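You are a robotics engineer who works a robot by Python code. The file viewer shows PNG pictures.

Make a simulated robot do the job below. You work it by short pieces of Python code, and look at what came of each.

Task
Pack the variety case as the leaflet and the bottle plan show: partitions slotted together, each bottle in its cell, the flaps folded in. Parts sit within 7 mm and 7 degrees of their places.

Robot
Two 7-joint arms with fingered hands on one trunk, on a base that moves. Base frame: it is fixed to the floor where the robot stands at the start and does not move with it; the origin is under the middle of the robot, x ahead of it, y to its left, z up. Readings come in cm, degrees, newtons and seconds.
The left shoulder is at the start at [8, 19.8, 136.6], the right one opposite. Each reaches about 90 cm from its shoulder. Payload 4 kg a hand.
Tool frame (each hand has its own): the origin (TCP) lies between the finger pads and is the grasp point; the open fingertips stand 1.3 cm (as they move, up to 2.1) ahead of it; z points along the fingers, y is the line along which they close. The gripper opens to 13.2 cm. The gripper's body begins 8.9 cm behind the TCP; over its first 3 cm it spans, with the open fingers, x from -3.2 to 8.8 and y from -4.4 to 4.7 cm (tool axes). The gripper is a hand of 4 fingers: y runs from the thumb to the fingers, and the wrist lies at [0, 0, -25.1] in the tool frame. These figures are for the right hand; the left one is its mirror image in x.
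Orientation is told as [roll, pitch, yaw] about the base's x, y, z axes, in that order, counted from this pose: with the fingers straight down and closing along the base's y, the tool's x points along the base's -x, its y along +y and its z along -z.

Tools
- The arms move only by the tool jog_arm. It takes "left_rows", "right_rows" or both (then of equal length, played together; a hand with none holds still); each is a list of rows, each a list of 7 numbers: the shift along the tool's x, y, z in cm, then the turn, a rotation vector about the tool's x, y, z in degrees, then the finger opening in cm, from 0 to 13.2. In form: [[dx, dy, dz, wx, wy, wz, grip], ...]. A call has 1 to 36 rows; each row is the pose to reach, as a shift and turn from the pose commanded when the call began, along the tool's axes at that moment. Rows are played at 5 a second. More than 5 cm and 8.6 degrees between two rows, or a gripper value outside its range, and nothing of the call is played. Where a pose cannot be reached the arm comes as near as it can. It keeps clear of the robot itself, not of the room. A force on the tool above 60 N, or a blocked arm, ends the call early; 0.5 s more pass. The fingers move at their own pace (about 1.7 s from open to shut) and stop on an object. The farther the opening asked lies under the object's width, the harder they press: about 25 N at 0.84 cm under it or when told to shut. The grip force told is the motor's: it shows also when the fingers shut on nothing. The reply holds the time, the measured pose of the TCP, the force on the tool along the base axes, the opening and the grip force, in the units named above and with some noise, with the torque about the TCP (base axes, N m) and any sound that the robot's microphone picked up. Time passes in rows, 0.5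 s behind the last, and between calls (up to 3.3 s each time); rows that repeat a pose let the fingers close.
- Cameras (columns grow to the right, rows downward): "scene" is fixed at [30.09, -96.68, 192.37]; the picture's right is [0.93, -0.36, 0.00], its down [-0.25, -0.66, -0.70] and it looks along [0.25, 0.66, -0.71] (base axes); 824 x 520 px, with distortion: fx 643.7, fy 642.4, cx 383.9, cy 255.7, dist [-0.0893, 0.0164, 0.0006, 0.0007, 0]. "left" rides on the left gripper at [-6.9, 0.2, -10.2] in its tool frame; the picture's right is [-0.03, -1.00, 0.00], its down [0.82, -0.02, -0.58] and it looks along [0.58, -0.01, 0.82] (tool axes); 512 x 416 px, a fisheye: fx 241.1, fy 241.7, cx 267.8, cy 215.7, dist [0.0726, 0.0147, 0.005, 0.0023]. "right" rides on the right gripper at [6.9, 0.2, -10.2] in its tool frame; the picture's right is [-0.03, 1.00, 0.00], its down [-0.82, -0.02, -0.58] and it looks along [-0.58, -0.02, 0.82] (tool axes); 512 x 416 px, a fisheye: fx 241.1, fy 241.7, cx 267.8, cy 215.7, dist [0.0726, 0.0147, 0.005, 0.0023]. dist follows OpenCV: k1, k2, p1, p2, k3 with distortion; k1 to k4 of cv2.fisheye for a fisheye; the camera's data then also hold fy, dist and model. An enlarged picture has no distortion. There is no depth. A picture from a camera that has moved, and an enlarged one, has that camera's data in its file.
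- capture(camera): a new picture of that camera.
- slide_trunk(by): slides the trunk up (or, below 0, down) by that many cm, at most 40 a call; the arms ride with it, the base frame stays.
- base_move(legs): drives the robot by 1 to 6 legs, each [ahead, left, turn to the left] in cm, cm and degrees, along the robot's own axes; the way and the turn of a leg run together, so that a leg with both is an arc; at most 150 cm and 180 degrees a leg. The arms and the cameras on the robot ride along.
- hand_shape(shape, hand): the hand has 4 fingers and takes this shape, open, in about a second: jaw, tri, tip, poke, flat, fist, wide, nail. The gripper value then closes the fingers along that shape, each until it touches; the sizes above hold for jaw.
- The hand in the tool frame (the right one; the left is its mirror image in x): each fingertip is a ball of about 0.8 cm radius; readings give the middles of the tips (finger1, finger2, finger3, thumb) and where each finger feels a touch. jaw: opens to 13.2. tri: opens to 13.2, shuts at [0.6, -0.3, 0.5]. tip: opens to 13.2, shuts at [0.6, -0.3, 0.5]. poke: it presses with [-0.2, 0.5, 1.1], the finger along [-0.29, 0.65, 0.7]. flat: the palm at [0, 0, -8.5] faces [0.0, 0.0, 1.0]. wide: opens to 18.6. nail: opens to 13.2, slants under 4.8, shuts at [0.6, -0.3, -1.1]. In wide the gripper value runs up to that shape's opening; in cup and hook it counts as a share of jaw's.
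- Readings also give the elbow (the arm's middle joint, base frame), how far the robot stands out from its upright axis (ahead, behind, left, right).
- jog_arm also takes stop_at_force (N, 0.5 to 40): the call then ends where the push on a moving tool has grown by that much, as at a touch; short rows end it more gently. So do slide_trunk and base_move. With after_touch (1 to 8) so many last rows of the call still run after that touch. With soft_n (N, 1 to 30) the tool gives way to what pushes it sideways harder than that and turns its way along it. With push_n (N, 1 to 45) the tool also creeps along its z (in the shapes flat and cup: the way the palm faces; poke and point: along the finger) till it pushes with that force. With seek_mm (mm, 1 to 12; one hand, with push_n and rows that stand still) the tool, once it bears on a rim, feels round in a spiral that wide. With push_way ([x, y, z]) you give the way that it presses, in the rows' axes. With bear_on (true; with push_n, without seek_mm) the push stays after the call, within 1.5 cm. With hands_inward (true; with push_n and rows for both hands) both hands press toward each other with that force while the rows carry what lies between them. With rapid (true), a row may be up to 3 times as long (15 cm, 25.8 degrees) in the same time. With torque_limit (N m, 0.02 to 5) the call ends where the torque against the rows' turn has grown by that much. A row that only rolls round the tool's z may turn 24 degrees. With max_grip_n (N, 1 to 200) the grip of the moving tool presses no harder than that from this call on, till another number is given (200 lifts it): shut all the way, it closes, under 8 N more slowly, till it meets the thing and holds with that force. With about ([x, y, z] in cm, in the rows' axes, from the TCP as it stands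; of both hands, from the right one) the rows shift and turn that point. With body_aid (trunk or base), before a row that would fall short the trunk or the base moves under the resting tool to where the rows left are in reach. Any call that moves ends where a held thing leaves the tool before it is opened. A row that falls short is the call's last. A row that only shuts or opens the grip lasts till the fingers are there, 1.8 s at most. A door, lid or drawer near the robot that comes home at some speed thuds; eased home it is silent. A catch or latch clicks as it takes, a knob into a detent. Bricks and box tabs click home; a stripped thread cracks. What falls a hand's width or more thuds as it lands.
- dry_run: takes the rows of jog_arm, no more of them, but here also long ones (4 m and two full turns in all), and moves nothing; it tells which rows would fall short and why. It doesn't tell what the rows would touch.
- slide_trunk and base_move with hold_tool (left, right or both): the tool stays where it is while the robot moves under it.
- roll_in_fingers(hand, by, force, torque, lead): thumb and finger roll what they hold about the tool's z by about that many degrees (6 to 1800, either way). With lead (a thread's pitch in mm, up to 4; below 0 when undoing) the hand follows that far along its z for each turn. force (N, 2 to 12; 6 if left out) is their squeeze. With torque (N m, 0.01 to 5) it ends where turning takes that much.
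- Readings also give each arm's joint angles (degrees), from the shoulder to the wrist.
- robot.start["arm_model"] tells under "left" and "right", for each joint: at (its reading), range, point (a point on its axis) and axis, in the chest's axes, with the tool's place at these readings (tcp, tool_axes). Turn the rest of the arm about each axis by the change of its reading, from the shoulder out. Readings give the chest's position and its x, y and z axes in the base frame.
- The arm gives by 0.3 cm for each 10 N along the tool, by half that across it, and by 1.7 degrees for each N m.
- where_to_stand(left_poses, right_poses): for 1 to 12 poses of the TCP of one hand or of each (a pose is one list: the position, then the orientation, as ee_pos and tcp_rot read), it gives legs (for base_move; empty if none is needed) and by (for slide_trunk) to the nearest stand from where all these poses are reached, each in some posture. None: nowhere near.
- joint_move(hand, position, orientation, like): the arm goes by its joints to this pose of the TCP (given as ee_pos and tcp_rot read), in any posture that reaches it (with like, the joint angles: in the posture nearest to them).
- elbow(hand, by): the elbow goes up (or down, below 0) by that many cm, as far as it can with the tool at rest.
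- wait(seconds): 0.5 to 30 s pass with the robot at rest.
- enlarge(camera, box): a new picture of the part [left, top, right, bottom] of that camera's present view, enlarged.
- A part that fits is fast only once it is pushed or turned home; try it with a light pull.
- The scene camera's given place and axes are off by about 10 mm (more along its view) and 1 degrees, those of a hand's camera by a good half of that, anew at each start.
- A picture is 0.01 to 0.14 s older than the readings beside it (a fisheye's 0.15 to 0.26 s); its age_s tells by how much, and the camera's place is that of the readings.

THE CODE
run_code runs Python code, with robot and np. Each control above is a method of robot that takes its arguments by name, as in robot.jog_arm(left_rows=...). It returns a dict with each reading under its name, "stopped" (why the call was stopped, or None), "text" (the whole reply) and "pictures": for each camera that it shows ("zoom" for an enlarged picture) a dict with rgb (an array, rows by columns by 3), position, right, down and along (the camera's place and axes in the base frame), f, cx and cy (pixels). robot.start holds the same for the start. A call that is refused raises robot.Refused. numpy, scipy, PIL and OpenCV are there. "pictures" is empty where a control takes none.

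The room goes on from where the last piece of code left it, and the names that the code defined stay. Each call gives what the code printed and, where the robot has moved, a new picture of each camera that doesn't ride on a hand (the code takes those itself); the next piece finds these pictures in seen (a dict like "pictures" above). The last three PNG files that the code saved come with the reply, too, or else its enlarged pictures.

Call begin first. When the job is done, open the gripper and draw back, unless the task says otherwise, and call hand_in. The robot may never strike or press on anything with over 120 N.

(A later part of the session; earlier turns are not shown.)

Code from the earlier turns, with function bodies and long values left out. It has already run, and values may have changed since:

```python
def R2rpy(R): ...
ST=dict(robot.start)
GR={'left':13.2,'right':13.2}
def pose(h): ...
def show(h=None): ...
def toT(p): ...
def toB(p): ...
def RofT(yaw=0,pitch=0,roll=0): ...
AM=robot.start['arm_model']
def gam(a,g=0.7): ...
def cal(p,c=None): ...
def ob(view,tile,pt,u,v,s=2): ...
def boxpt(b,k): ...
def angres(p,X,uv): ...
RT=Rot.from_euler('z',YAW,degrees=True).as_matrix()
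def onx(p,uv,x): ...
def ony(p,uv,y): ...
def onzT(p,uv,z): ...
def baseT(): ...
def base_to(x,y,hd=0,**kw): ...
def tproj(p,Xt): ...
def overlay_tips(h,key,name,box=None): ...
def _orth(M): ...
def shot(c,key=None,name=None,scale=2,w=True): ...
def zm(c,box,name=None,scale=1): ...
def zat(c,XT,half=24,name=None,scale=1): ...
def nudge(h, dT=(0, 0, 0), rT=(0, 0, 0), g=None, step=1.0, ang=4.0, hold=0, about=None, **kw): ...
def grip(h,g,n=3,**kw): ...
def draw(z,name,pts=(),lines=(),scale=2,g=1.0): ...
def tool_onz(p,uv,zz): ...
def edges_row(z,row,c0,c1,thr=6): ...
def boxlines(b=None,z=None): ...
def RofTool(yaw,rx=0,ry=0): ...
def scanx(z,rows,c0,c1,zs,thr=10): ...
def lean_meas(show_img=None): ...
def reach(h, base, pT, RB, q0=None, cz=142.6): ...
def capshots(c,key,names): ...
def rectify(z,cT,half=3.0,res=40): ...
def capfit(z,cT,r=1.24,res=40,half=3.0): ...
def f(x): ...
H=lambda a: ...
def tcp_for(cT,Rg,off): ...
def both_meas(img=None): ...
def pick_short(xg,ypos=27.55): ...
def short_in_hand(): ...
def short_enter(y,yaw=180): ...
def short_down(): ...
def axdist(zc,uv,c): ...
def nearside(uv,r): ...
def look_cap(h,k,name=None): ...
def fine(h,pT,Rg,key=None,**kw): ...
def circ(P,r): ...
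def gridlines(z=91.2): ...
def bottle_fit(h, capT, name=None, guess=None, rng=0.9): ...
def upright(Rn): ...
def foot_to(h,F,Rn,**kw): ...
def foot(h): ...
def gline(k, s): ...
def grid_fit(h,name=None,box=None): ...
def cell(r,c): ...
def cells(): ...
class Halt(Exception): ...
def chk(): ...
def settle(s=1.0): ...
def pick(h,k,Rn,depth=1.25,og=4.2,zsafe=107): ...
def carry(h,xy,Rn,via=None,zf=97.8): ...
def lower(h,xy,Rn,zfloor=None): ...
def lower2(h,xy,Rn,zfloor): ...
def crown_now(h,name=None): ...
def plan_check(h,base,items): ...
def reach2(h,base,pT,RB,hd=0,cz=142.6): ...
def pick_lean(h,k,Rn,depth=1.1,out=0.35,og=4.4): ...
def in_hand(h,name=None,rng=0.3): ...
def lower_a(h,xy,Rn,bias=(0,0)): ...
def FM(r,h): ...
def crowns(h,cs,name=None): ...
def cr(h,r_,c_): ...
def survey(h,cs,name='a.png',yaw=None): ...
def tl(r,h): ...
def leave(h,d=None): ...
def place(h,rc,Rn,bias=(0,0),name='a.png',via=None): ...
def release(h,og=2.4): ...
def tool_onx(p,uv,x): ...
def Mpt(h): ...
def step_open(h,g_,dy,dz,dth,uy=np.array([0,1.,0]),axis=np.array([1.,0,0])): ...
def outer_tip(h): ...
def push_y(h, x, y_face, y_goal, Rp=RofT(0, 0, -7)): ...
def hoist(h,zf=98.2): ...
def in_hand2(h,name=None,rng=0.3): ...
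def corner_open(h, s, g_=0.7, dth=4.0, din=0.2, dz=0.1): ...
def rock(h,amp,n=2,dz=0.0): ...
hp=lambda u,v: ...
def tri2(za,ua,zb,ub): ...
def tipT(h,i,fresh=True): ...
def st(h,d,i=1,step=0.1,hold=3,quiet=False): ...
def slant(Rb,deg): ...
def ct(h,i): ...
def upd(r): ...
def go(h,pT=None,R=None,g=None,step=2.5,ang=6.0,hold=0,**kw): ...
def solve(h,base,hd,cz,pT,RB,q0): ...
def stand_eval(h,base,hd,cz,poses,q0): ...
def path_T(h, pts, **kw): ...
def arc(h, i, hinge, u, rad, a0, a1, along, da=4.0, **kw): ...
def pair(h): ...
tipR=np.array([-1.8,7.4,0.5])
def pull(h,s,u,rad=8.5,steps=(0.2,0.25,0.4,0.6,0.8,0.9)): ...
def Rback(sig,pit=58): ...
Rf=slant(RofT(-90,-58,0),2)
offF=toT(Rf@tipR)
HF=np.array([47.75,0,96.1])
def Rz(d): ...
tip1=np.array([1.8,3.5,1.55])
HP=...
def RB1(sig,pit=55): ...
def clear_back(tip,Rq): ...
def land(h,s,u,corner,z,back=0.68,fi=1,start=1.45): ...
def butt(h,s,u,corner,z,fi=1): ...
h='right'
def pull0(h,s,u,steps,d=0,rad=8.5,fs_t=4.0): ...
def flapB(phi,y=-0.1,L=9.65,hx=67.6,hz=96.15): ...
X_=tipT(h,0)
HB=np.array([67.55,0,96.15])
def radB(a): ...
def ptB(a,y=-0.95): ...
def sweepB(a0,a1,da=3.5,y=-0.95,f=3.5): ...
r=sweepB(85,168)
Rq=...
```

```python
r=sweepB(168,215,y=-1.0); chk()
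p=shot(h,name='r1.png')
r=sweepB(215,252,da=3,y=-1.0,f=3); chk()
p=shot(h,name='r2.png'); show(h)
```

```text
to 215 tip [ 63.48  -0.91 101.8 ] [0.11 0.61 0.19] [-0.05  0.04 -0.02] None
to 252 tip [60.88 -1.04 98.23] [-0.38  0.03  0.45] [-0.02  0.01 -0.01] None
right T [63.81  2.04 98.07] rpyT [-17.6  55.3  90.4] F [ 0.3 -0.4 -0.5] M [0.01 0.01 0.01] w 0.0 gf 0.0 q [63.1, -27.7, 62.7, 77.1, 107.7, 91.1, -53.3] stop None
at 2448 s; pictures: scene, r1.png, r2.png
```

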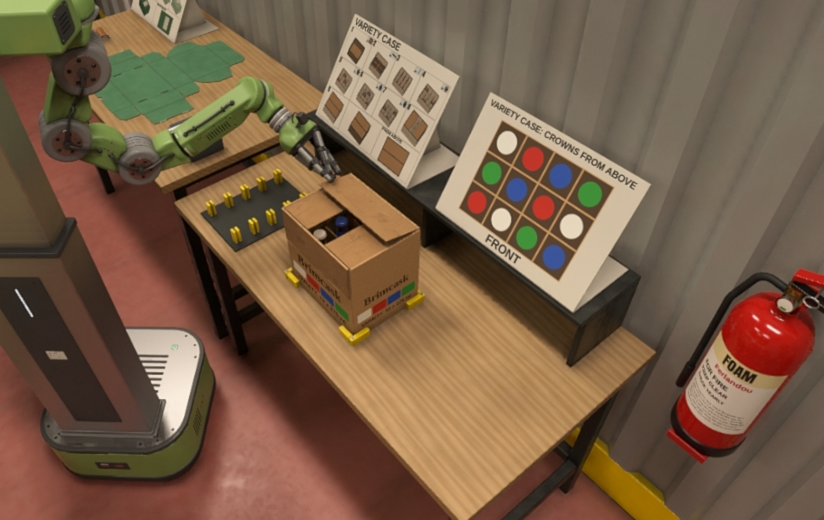

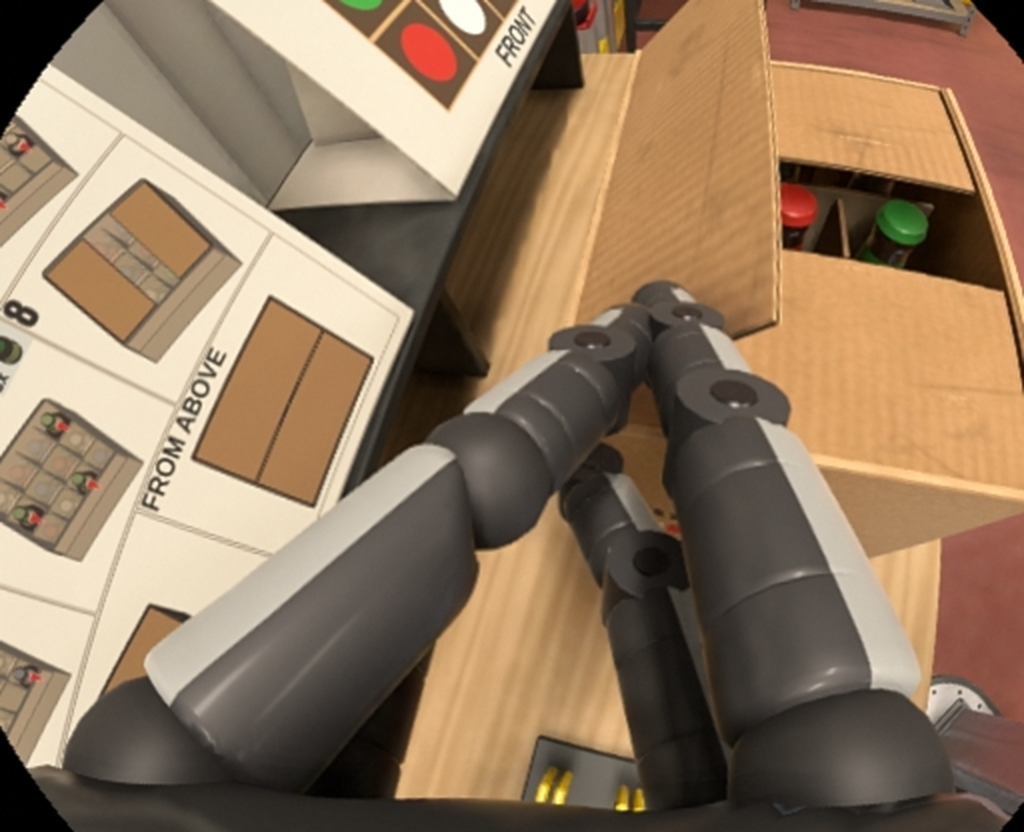

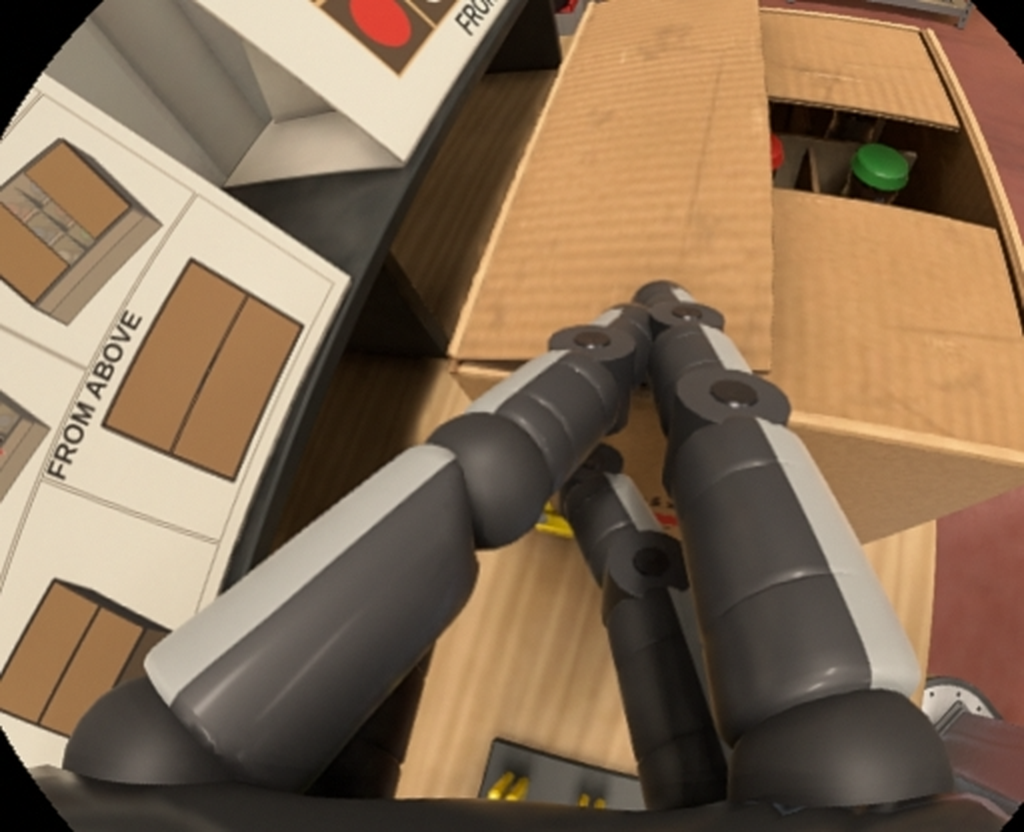

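```python
for k in range(14):
    F_,X_,tc=st(h,[-0.02,0,-0.15],i=0,step=0.15,hold=3)
    if F_[2]>1.6 or np.linalg.norm(F_)>3 or X_[2]<96.5: break
p=shot(h,name='r2.png')
```

```text
tip [60.86 -1.07 98.09] F [-0.  -0.  -0.1] contact None []
tip [60.83 -1.07 97.93] F [-0.1 -0.   0.3] contact None []
tip [60.84 -0.96 97.8 ] F [ 0.3  0.1 -0. ] contact None []
tip [60.88 -1.07 97.67] F [-0.1  0.2  0.1] contact None []
tip [60.88 -0.99 97.56] F [-0.3 -0.1  0.5] contact None []
tip [60.91 -1.05 97.4 ] F [0.1 0.3 0.4] contact None []
tip [60.86 -1.07 97.3 ] F [-0.1 -0.1  0. ] contact None []
tip [60.89 -0.96 97.05] F [ 0.1 -0.1 -0.1] contact None []
tip [60.82 -0.99 96.96] F [-0.3 -0.2 -0. ] contact None []
tip [60.83 -1.   96.97] F [0.7 0.2 2.8] contact None []
at 2464 s; pictures: scene, r2.png
```

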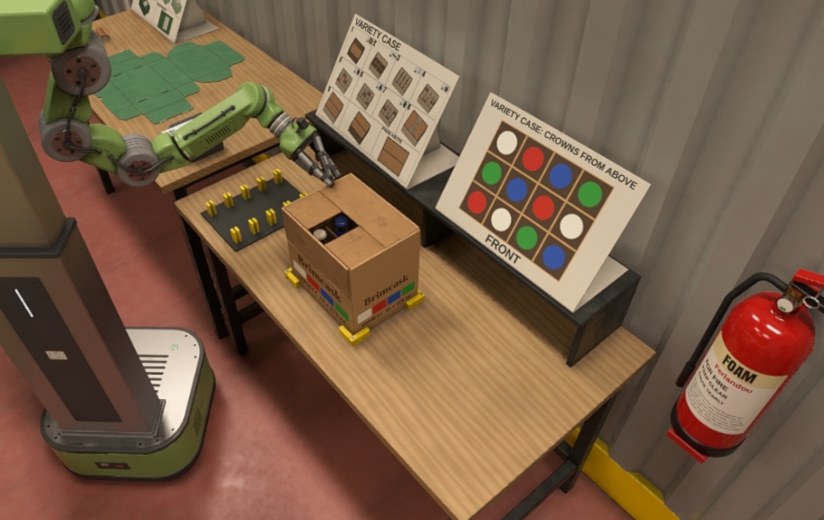

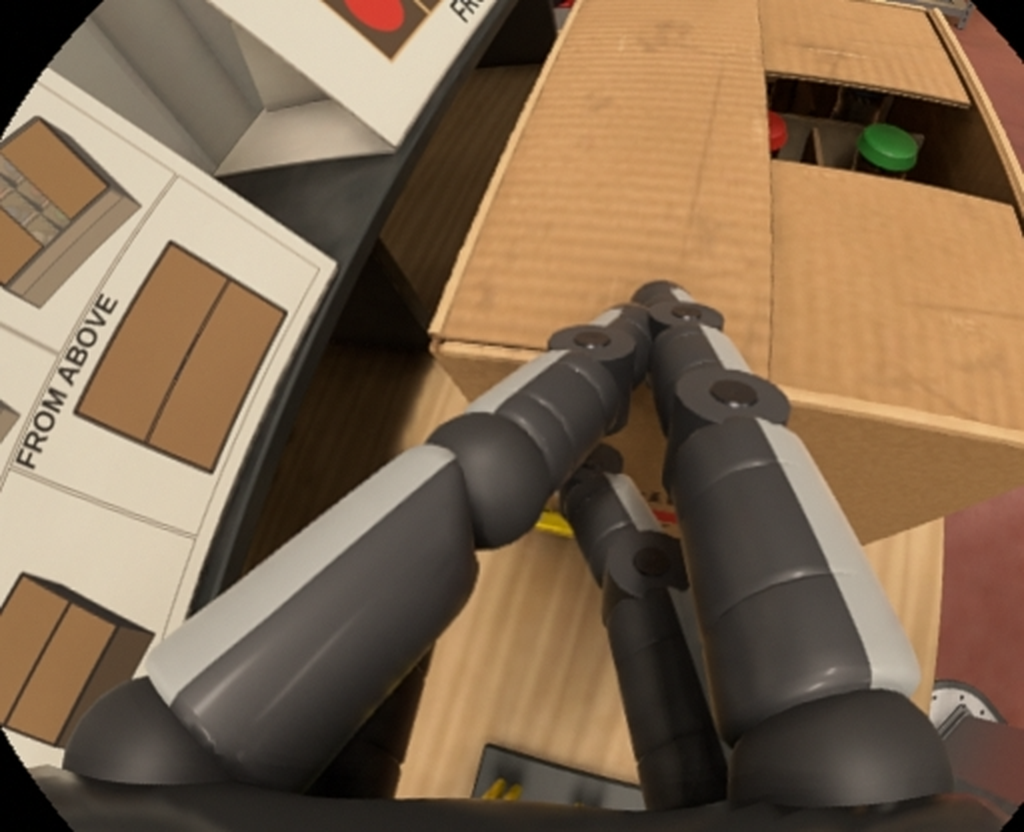

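```python
nudge(h,[0,0.3,1.0],step=0.4)
nudge(h,[-1,6,2],step=1.5,stop_at_force=5); chk()
p=shot(h,name='r2.png'); show()
print(baseT()); 
for hh in ('left','right'): print(hh,[j['range'] for j in robot.start['arm_model'][hh]['joints']] if 'joints' in robot.start['arm_model'][hh] else robot.start['arm_model'][hh].keys())
```

```text
left T [ -3.29 103.81 103.97] rpyT [  0.   14.9 -75.4] F [ 0.   0.4 -0.3] M [ 0.03 -0.    0.01] w 13.2 gf 0.1 q [32.1, 1.2, 70.0, 58.9, 105.9, 157.0, 41.1] stop None
right T [62.68  8.43 99.78] rpyT [-17.6  55.2  90.3] F [ 0.5  0.3 -0.3] M [ 0.03 -0.03  0.01] w 0.0 gf 0.0 q [52.7, -33.0, 66.5, 80.7, 97.9, 102.4, -53.2] stop None
(array([ 2.33, 35.96]), np.float64(50.023988459647114))
left dict_keys(['at', 'range', 'point', 'axis', 'slides', 'tcp', 'tool_axes'])
right dict_keys(['at', 'range', 'point', 'axis', 'slides', 'tcp', 'tool_axes'])
at 2469 s; pictures: scene, r2.png
```

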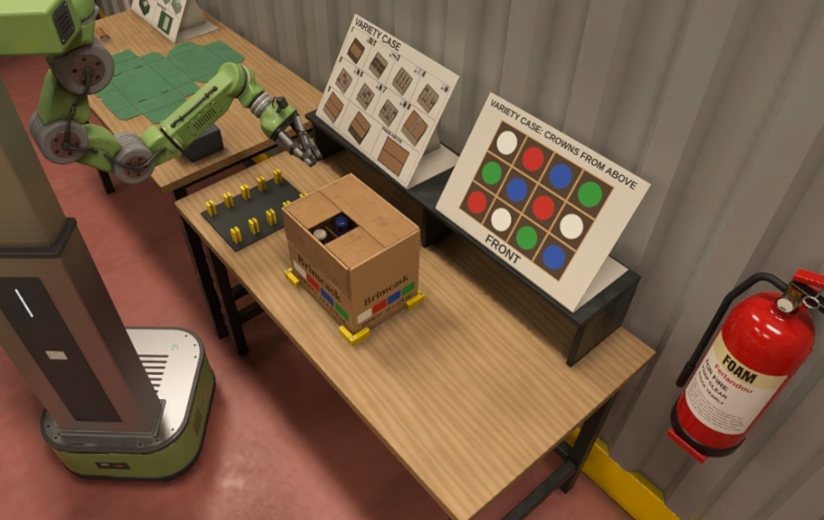

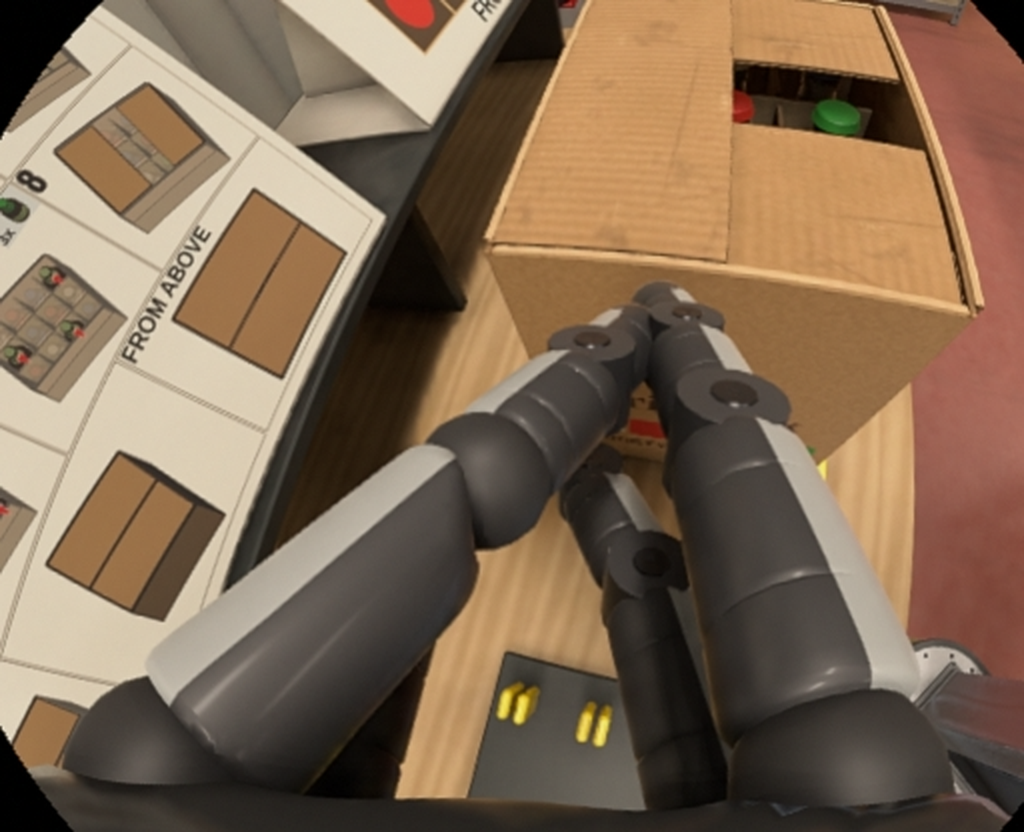

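```python
print(AM['left']['range'],AM['right']['range'])
def posesF(Rq,tipv,y):
    P=[]
    for a,r_ in [(4,8.7),(25,8.5),(90,7.5),(135,7.5),(180,7.5),(225,7.5),(263,7.2)]:
        a=np.radians(a); t=np.array([47.7-r_*np.sin(a),y,96.15-r_*np.cos(a)]); P.append((t-toT(Rq@np.array(tipv)),Rq))
    return P
RC=slant(RofT(-90,55,0),1); RL=slant(RofT(-90,-55,0),1)
qR=ST['right_joint angles']; qL=ST['left_joint angles']
res=[]
for bx in (-25,-15,-5):
  for by in (-60,-45,-30,-15):
    for hd in (0,20):
        e,w,Q=stand_eval('right',(bx,by),hd,129,posesF(RC,tip1,-24.5),[40,0,60,70,90,120,-60]); res.append((round(w),'C',bx,by,hd,round(e,2),Q[0],Q[-1]))
for bx in (-25,-15,-5):
  for by in (-10,5,20,35):
    for hd in (0,-20):
        e,w,Q=stand_eval('left',(bx,by),hd,129,posesF(RL,(-1.8,3.5,1.55),-0.5),qL); res.append((round(w),'B',bx,by,hd,round(e,2),Q[0],Q[-1]))
for t in 'CB':
    for r_ in sorted([x for x in res if x[1]==t and x[5]<0.3],key=lambda x:-x[0])[:6]: print(r_)
```

```text
[[-107.0, 107.0], [-66.0, 124.0], [-26.0, 95.0], [2.0, 147.0], [-164.0, 164.0], [-164.0, 164.0], [-172.0, 172.0]] [[-107.0, 107.0], [-66.0, 124.0], [-26.0, 95.0], [2.0, 147.0], [-164.0, 164.0], [-164.0, 164.0], [-172.0, 172.0]]
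(16, 'C', -5, -45, 20, np.float64(0.0), array([ -2., -33.,  95.,  18.,  78., -77.,  26.]), array([  2., -12.,  76.,  37.,  81., -97.,  49.]))
(0, 'C', -15, -60, 20, np.float64(0.0), array([-13.,  23.,  50.,   2.,  74., -63.,  24.]), array([ -9.,  46.,  33.,   5.,  74., -73.,  32.]))
(0, 'C', -15, -45, 20, np.float64(0.0), array([   3.,   -0.,   75.,    2., -146.,   80.,  156.]), array([   5.,   20.,   59.,   12., -154.,   93.,  162.]))
(0, 'C', -5, -60, 0, np.float64(0.0), array([-39.,  20.,  54.,   2.,  71., -58.,  27.]), array([-34.,  39.,  42.,   4.,  71., -69.,  36.]))
(0, 'C', -5, -60, 20, np.float64(0.0), array([-20.,  -6.,  81.,   2.,  70., -58.,  29.]), array([-14.,   9.,  67.,  18.,  69., -76.,  47.]))
at 2469 s; pictures: none, as the robot has not moved
```

```python
print(R2rpy(RT.T@Rf),tipR,offF,HF)
res=[]
for bx,by,hd in [(-20,45,0),(-15,45,0),(-15,50,0),(-20,40,10),(-15,40,20),(-10,40,20),(-15,45,30),(-10,36,50),(2.3,36,50),(-20,36,25),(-20,36,50)]:
    e,w,Q=stand_eval('right',(bx,by),hd,129,posesF(Rf,tipR,-0.5),[50,-10,60,60,100,100,120]); print((bx,by,hd),round(e,2),round(w),Q[0],Q[2],Q[-1])
print(ST['stands out'],ST['left_ee_pos'],ST['left_elbow'])
```

```text
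[  2. -58. -90.] [-1.8  7.4  0.5] [ 7.41 -1.16  1.4 ] [47.75  0.   96.1 ]
(-20, 45, 0) 0.0 21 [  4.  20.  30.  36.  91.  99. 151.] [  4.  -4.  53.  55.  86. 112. 129.] [  3.  44.  19.  25.  90. 102. 147.]
(-15, 45, 0) 0.0 26 [  4.   4.  41.  45.  91. 102. 146.] [  5. -18.  60.  63.  86. 113. 127.] [  4.  23.  38.  36.  88. 108. 138.]
(-15, 50, 0) 0.0 26 [ 10.   6.  39.  44.  94.  95. 146.] [ 12. -15.  58.  63.  92. 105. 127.] [  9.  25.  36.  35.  92. 101. 138.]
(-20, 40, 10) 0.0 24 [ 10.   9.  38.  42.  89. 106. 148.] [ 10. -14.  59.  60.  82. 118. 127.] [ 10.  29.  34.  32.  86. 110. 140.]
(-15, 40, 20) 0.0 29 [ 23. -13.  49.  56.  89. 105. 143.] [ 24. -33.  65.  75.  84. 115. 126.] [ 23.   4.  52.  47.  85. 113. 131.]
(-10, 40, 20) 0.0 31 [ 24. -25.  53.  66.  89. 105. 141.] [ 25. -45.  66.  85.  85. 114. 126.] [ 23. -10.  59.  56.  84. 115. 127.]
(-15, 45, 30) 0.0 31 [ 45. -15.  49.  60.  96.  93. 141.] [ 48. -34.  63.  79.  96. 100. 124.] [ 42.   0.  53.  51.  92. 103. 129.]
(-10, 36, 50) 0.0 32 [ 64. -35.  53.  77.  96.  94. 140.] [ 69. -53.  62.  97.  97.  98. 126.] [ 61. -23.  63.  67.  90. 107. 125.]
(2.3, 36, 50) 0.0 19 [ 74. -55.  48.  99. 102.  81. 142.] [ 88. -66.  43. 125. 113.  76. 126.] [ 67. -45.  58.  98.  94. 103. 121.]
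(-20, 36, 25) 0.0 28 [ 24.  -4.  46.  49.  87. 108. 144.] [ 24. -25.  64.  67.  81. 120. 126.] [ 25.  14.  45.  40.  84. 114. 134.]
(-20, 36, 50) 0.0 30 [ 61. -13.  49.  58.  94.  97. 142.] [ 63. -33.  63.  77.  92. 105. 125.] [ 59.   3.  52.  49.  90. 106. 130.]
[56.8, 27.5, 55.1, 66.2] [-37.15, 96.99, 103.97] [-28.64, 66.22, 111.44]
at 2469 s; pictures: none, as the robot has not moved
```

```python
go(h,(58,14,106),RB1(0,56),step=2,ang=4)
base_to(-10,36,50)
show(h)
q7=ST['right_joint angles'][6]
r=upd(robot.jog_arm(right_rows=[[0,0,0,0,0,4,13.2],[0,0,0,0,0,8,13.2]])); print(q7,ST['right_joint angles'])
```

```text
base (array([-10.29,  36.05]), np.float64(50.036736250889305))
right T [ 45.5   13.99 105.97] rpyT [-0.2 55.7 89.9] F [ 0.8 -0.1  0.6] M [0.02 0.02 0.02] w 0.0 gf 0.2 q [41.7, -32.1, 87.4, 61.6, 61.4, 144.5, -76.2] stop None
-76.2 [41.7, -31.1, 85.5, 63.4, 60.5, 145.4, -69.7]
at 2473 s; pictures: scene
```

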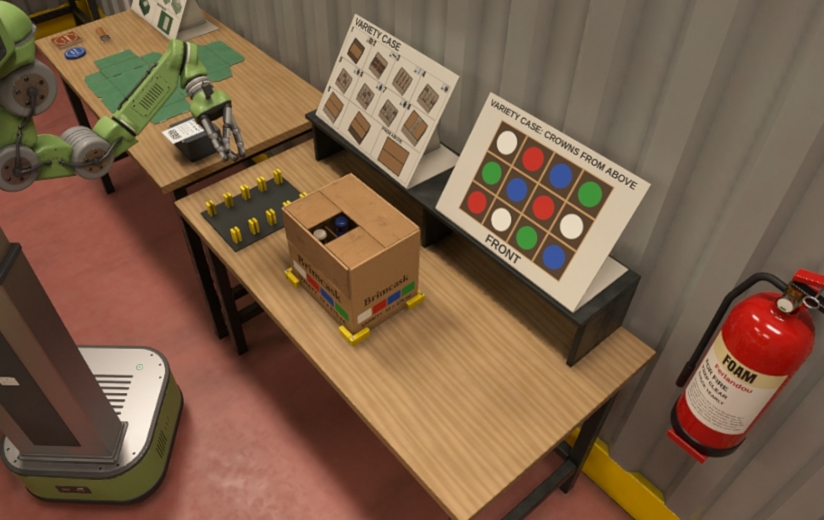

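```python
go(h,(42,10,104),step=1.5)
r=upd(robot.jog_arm(right_rows=[[0,0,0,0,0,a,13.2] for a in np.linspace(0,172,23)[1:].tolist()])); chk(); show(h)
r=upd(robot.hand_shape(shape='nail',hand='right')); GR[h]=13.2
go(h,np.array([46.5,6,97])-offF,Rf,g=13.2,step=1.5,ang=4); show(h)
go(h,np.array([46.3,4,88])-offF,Rf,step=1.2,stop_at_force=4); chk(); show(h)
p=shot(h,name='r.png'); print(tipT(h,1),p['tips'])
z=zat(h,(47.7,0.3,88),half=50)
draw(z,'z.png',pts=[(47.78,0.45,87.5),(47.48,-0.05,86.5)],lines=[((47.78,0.45,80),(47.78,0.45,96.1)),((47.48,-0.05,86.5),(47.48,-24.85,86.5)),((47.48,-0.05,86.5),(47.48,-0.05,96.1))],scale=1);
```

```text
right T [ 42.08  10.   104.11] rpyT [  0.5 -55.6 -90.3] F [ 0.  -0.5  0.7] M [-0.01  0.03  0.  ] w 0.0 gf 0.1 q [47.8, -13.5, 40.0, 105.8, 53.8, 150.3, 82.2] stop None
right T [39.   7.1 95.6] rpyT [  2.1 -58.1 -89.9] F [-0.2 -0.2 -0.8] M [0.   0.01 0.02] w 13.13 gf 0.0 q [52.3, -18.4, 21.8, 114.4, 76.5, 125.5, 110.9] stop None
right T [38.88  5.11 86.8 ] rpyT [  2.1 -58.1 -90. ] F [ 0.3 -0.3  0.2] M [-0.01  0.03  0.  ] w 13.13 gf 0.2 q [56.3, -16.5, 11.6, 106.8, 88.4, 108.1, 132.0] stop None
[46.39  4.04 88.1 ] [[ 1.81  7.39  0.55]
 [-1.79  7.38  0.53]
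 [-1.79 -7.44  0.54]
 [ 1.76 -7.36  0.53]]
at 2487 s; pictures: scene, r.png, z.png
```

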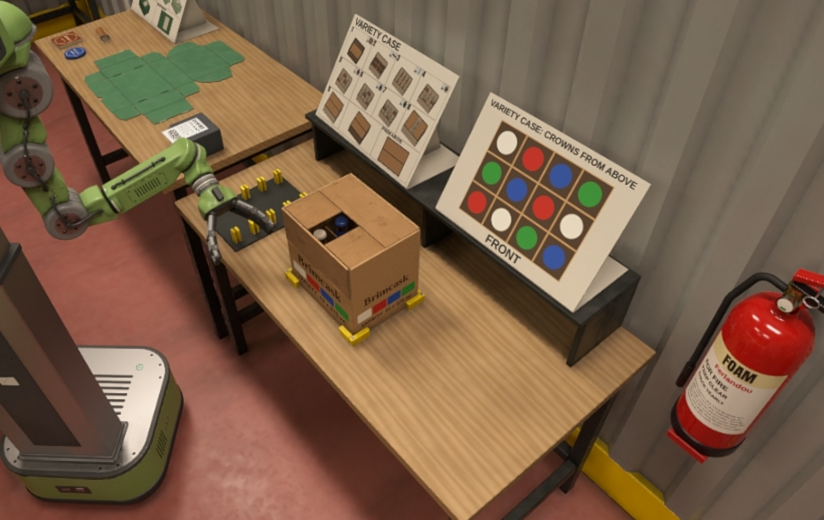

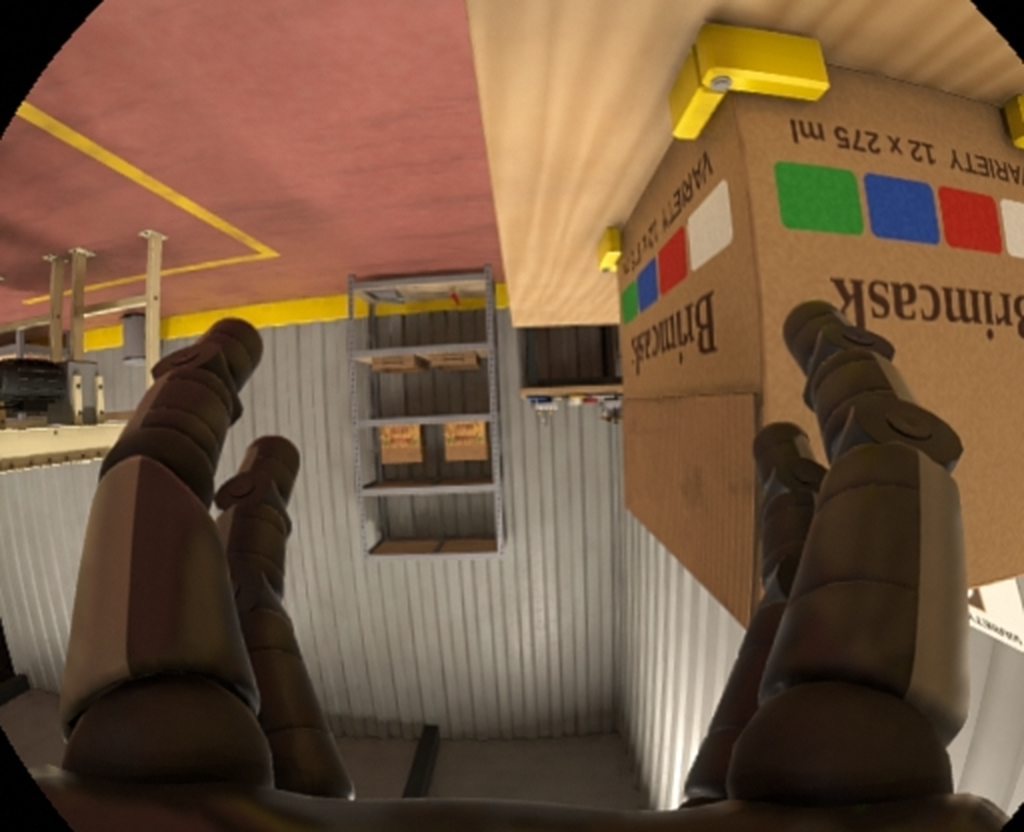

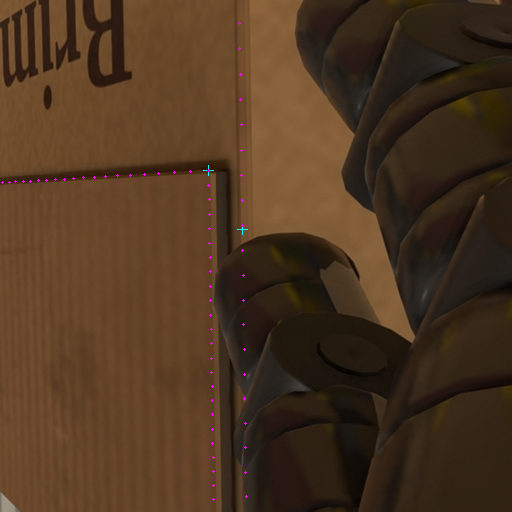

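```python
sF=[0,-1,0]; uF=[-1,0,0]; cF=(47.82,0.45)
ok=land(h,sF,uF,cF,87.6,fi=1); print(ok)
p=shot(h); z=zat(h,(47.5,0.3,87.6),half=40,name='z1.png')
if ok:
    ok=butt(h,sF,uF,cF,87.6,fi=1); print(ok)
    p=shot(h,name='r.png'); z=zat(h,(47.5,0.3,87.6),half=40,name='z2.png')
```

```text
along -0.61 out 1.31  Fs -0.4 Fu 0.0 None
along -0.70 out 1.16  Fs 0.1 Fu -0.0 None
along -0.69 out 1.11  Fs -0.3 Fu 0.0 None
along -0.67 out 0.98  Fs -0.0 Fu 0.0 None
along -0.65 out 0.91  Fs -0.4 Fu 0.0 None
along -0.60 out 0.75  Fs 0.3 Fu 0.4 None
along -0.62 out 0.75  Fs 0.1 Fu 0.3 [ 0.69 -0.76  0.09]
along -0.60 out 0.63  Fs 0.2 Fu 0.8 [ 0.77 -0.78  0.14]
along -0.65 out 0.72  Fs -0.6 Fu 2.6 [ 0.69 -0.76  0.17]
True
along -0.49 out 0.76  Fs 1.1 Fu 5.1 [ 0.68 -0.6   0.23]
along -0.59 out 0.74  Fs 2.2 Fu 6.5 [ 0.59 -0.73  0.12]
along -0.46 out 0.66  Fs 3.1 Fu 7.4 [ 0.81 -0.72 -0.06]
along -0.50 out 0.76  Fs 3.1 Fu 7.2 [ 0.86 -0.62  0.06]
along -0.49 out 0.75  Fs 2.1 Fu 5.3 [ 0.77 -0.62 -0.05]
along -0.14 out 0.72  Fs 2.7 Fu 3.8 [ 0.68 -0.53 -0.14]
along -0.15 out 0.76  Fs 3.1 Fu 3.2 [ 0.68 -0.28  0.18]
along -0.14 out 0.82  Fs 3.9 Fu 2.3 [ 0.63 -0.36  0.1 ]
along -0.11 out 0.71  Fs 5.5 Fu 2.5 [ 0.61 -0.45  0.09]
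True
at 2522 s; pictures: scene, z1.png, r.png, z2.png
```

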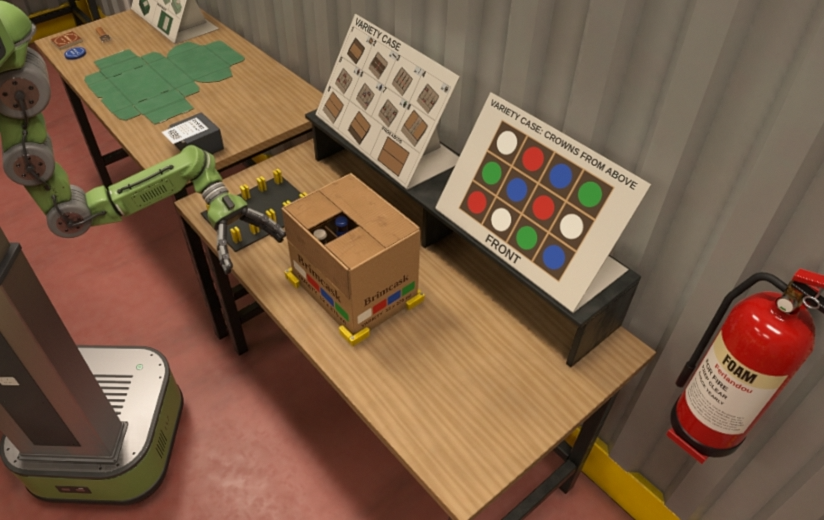

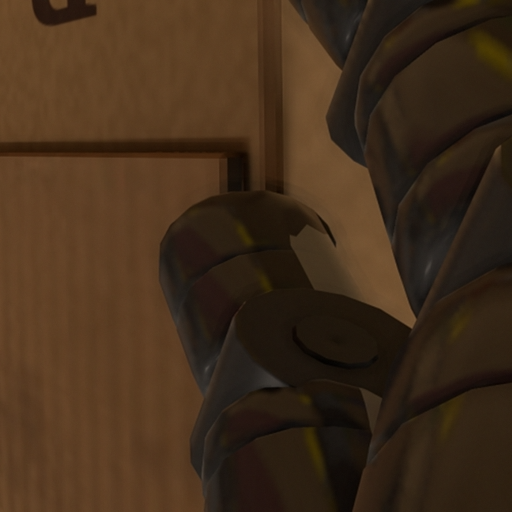

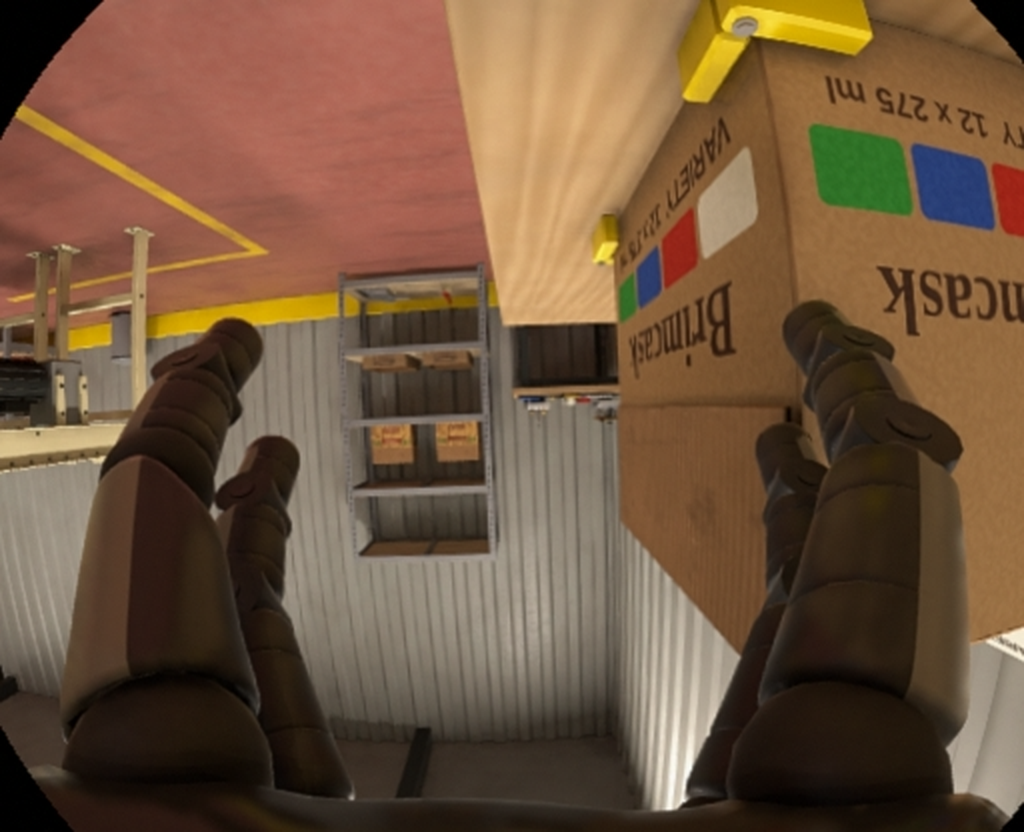

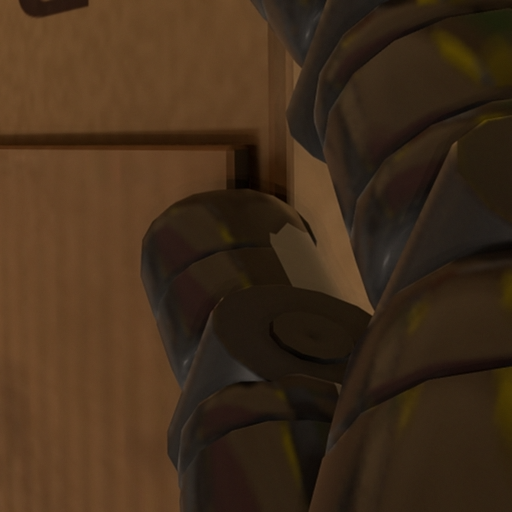

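```python
ok=pull(h,sF,uF); print(ok)
p=shot(h,name='r.png'); z=zat(h,tipT(h,1),half=70,name='z2.png')
```

```text
tip [47.09  0.45 87.66] F [-0.8  5.9 -0.2] contact [ 0.57 -0.45  0.07] [1]
tip [46.7   0.5  87.56] F [ 0.7  6.4 -0.6] contact [ 0.55 -0.59  0.04] [1]
tip [46.31  0.54 87.66] F [0.7 6.9 0.2] contact [ 0.54 -0.6   0.09] [1]
tip [45.66  0.51 87.7 ] F [ 0.5  6.4 -0.6] contact [ 0.61 -0.67  0.12] [1]
tip [44.91  0.58 87.99] F [ 0.8  7.  -0.6] contact [ 0.57 -0.58  0.09] [1]
tip [44.09  0.42 88.3 ] F [ 0.3  7.1 -0.2] contact [ 0.56 -0.61  0.03] [1]
True
at 2536 s; pictures: scene, r.png, z2.png
```

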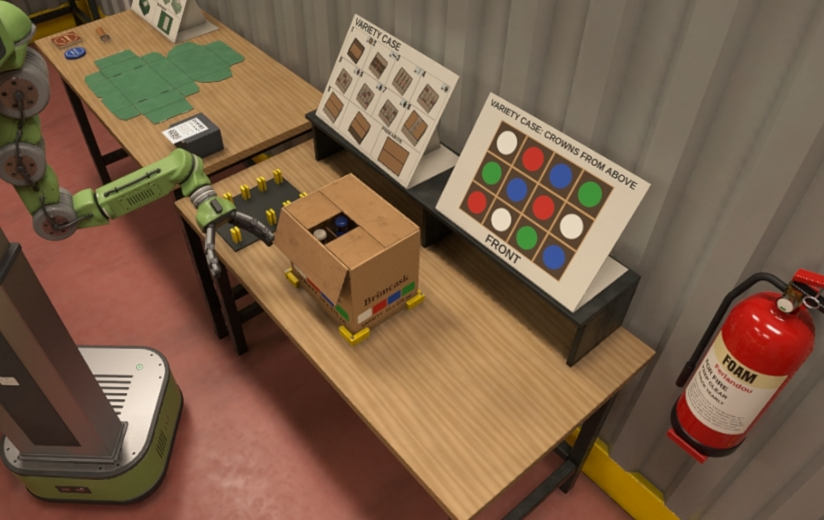

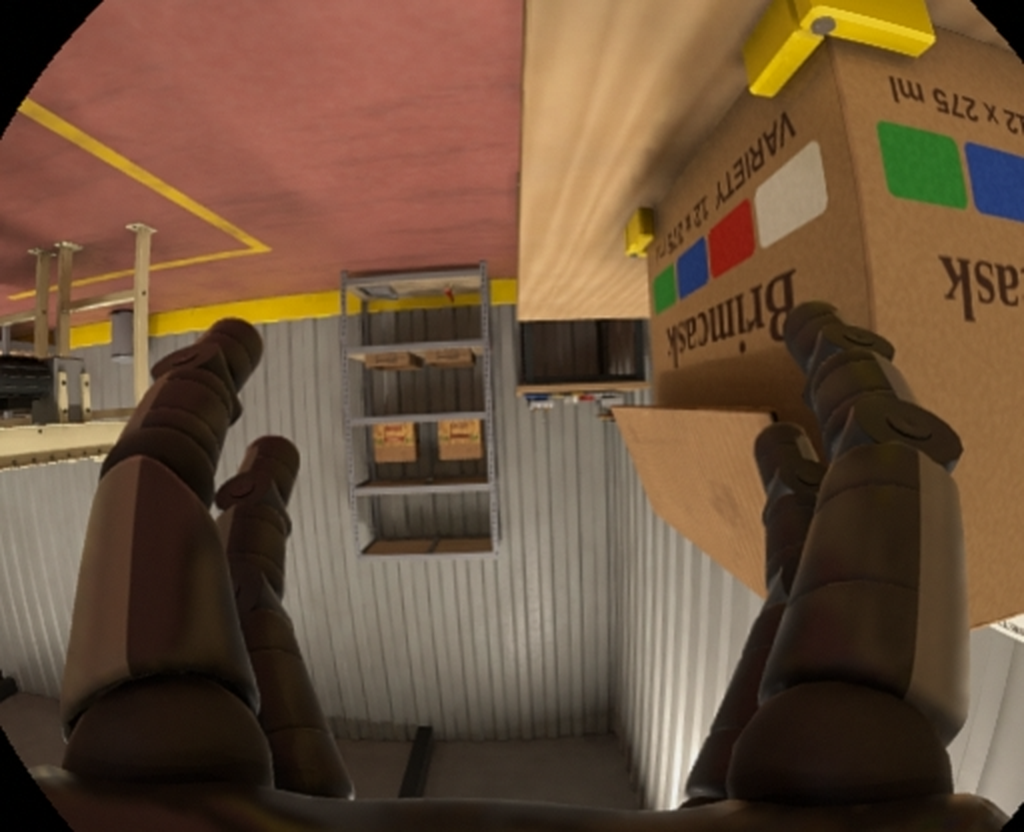

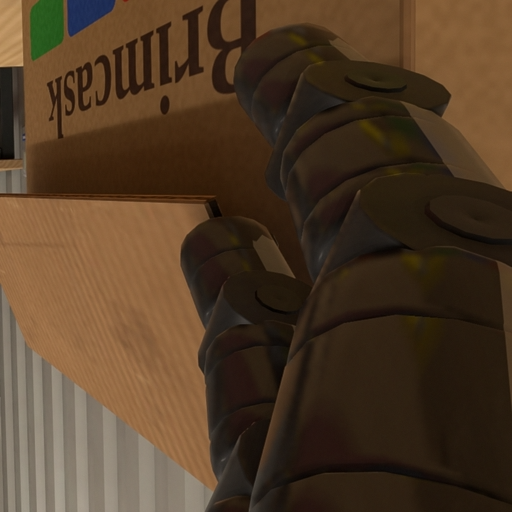

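```python
st(h,[-0.8,0,0.38],step=0.15)
st(h,[0,1.0,0],step=0.2)
X_=tipT(h,1)
nudge(h,np.array([46.15,1.5,88.1])-X_,step=0.4,stop_at_force=3); chk()
p=shot(h,name='r.png'); print(tipT(h,1))
def flapF(phi,y=-0.15,L=9.65,hx=47.65,hz=96.15):
    a=np.radians(phi); return np.array([hx-L*np.sin(a),y,hz-L*np.cos(a)])
z=zat(h,(45.5,0,88),half=80)
draw(z,'z.png',pts=[flapF(a) for a in (15,20,25,30,35)],lines=[((47.65,-0.15,96.15),flapF(27)),(flapF(27),flapF(27,-24.85)),((47.82,0.45,80),(47.82,0.45,96.1))],scale=1);
```

```text
tip [43.26  0.54 88.68] F [ 0.6  7.  -0.1] contact [ 0.39 -0.58  0.1 ] [1]
tip [43.12  1.1  88.57] F [ 0.1 -0.1 -0.2] contact None []
[46.21  1.42 88.11]
at 2544 s; pictures: scene, r.png, z.png
```

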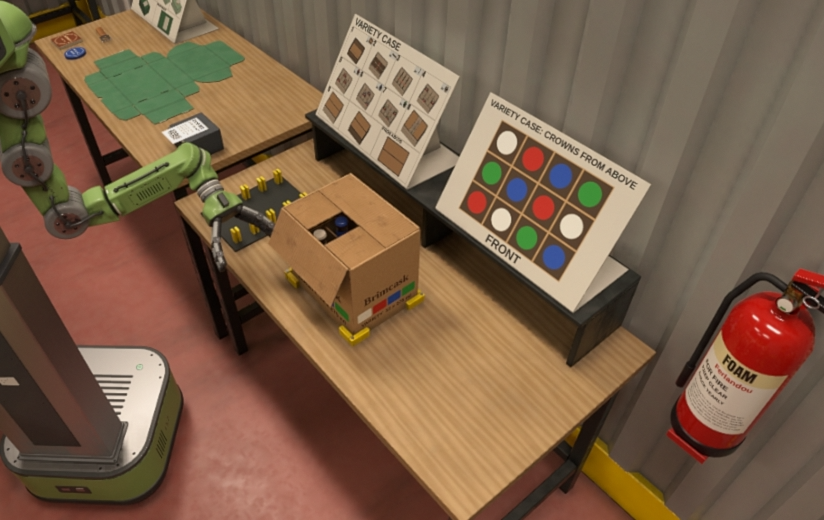

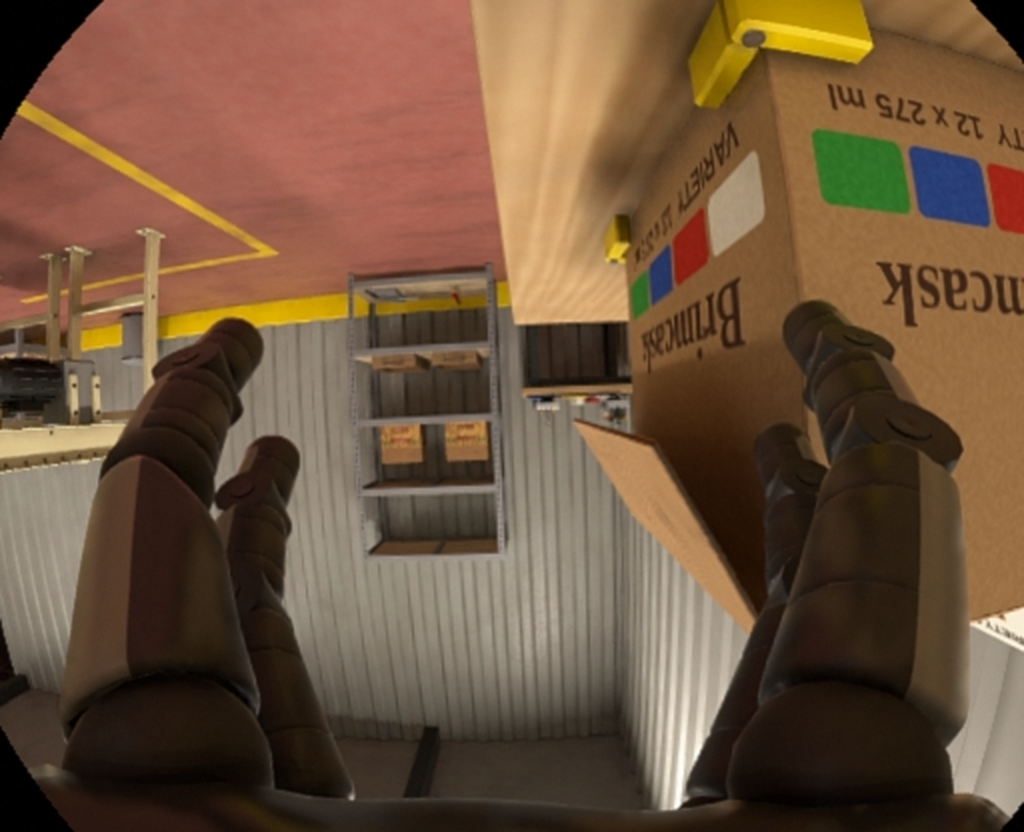

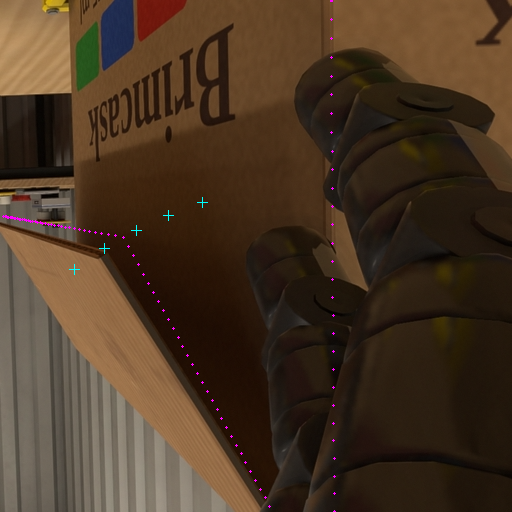

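```python
X_=tipT(h,1)
r=nudge(h,np.array([46.0,-1.05,88.3])-X_,step=0.25,hold=2,stop_at_force=2.5); chk()
print(tipT(h,1),FM(r,h))
HF2=np.array([47.7,0,96.15])
r=arc(h,1,HF2,uF,7.9,12,50,[0,-1.05,0],da=3,stop_at_force=4); chk()
p=shot(h,name='r1.png')
r=arc(h,1,HF2,uF,7.8,50,100,[0,-1.05,0],stop_at_force=4); chk()
r=arc(h,1,HF2,uF,7.6,100,170,[0,-1.05,0],stop_at_force=4); chk()
p=shot(h,name='r2.png'); show(h)
```

```text
[46.01 -0.99 88.27] (array([ 0.09, -0.48,  0.16]), array([ 0.01, -0.03, -0.04]), None)
arc to 50 tip [41.43 -1.1  91.11] [-0.09  0.67 -0.5 ] [-0.01  0.07  0.07] [None, [-2.5, 6.86, -1.07], None, None]
arc to 100 tip [40.08 -0.93 97.44] [-0.25  0.51 -0.2 ] [0.02 0.02 0.  ] None
arc to 170 tip [ 46.31  -1.15 103.54] [ 0.03 -0.22  0.2 ] [ 0.    0.   -0.02] None
right T [ 38.93  -0.03 102.13] rpyT [  2.1 -58.  -90. ] F [-0.5 -0.2 -0.2] M [ 0.01 -0.   -0.01] w 13.15 gf 0.1 q [66.7, -15.0, 29.5, 115.3, 85.1, 120.1, 97.5] stop None
at 2562 s; pictures: scene, r1.png, r2.png
```

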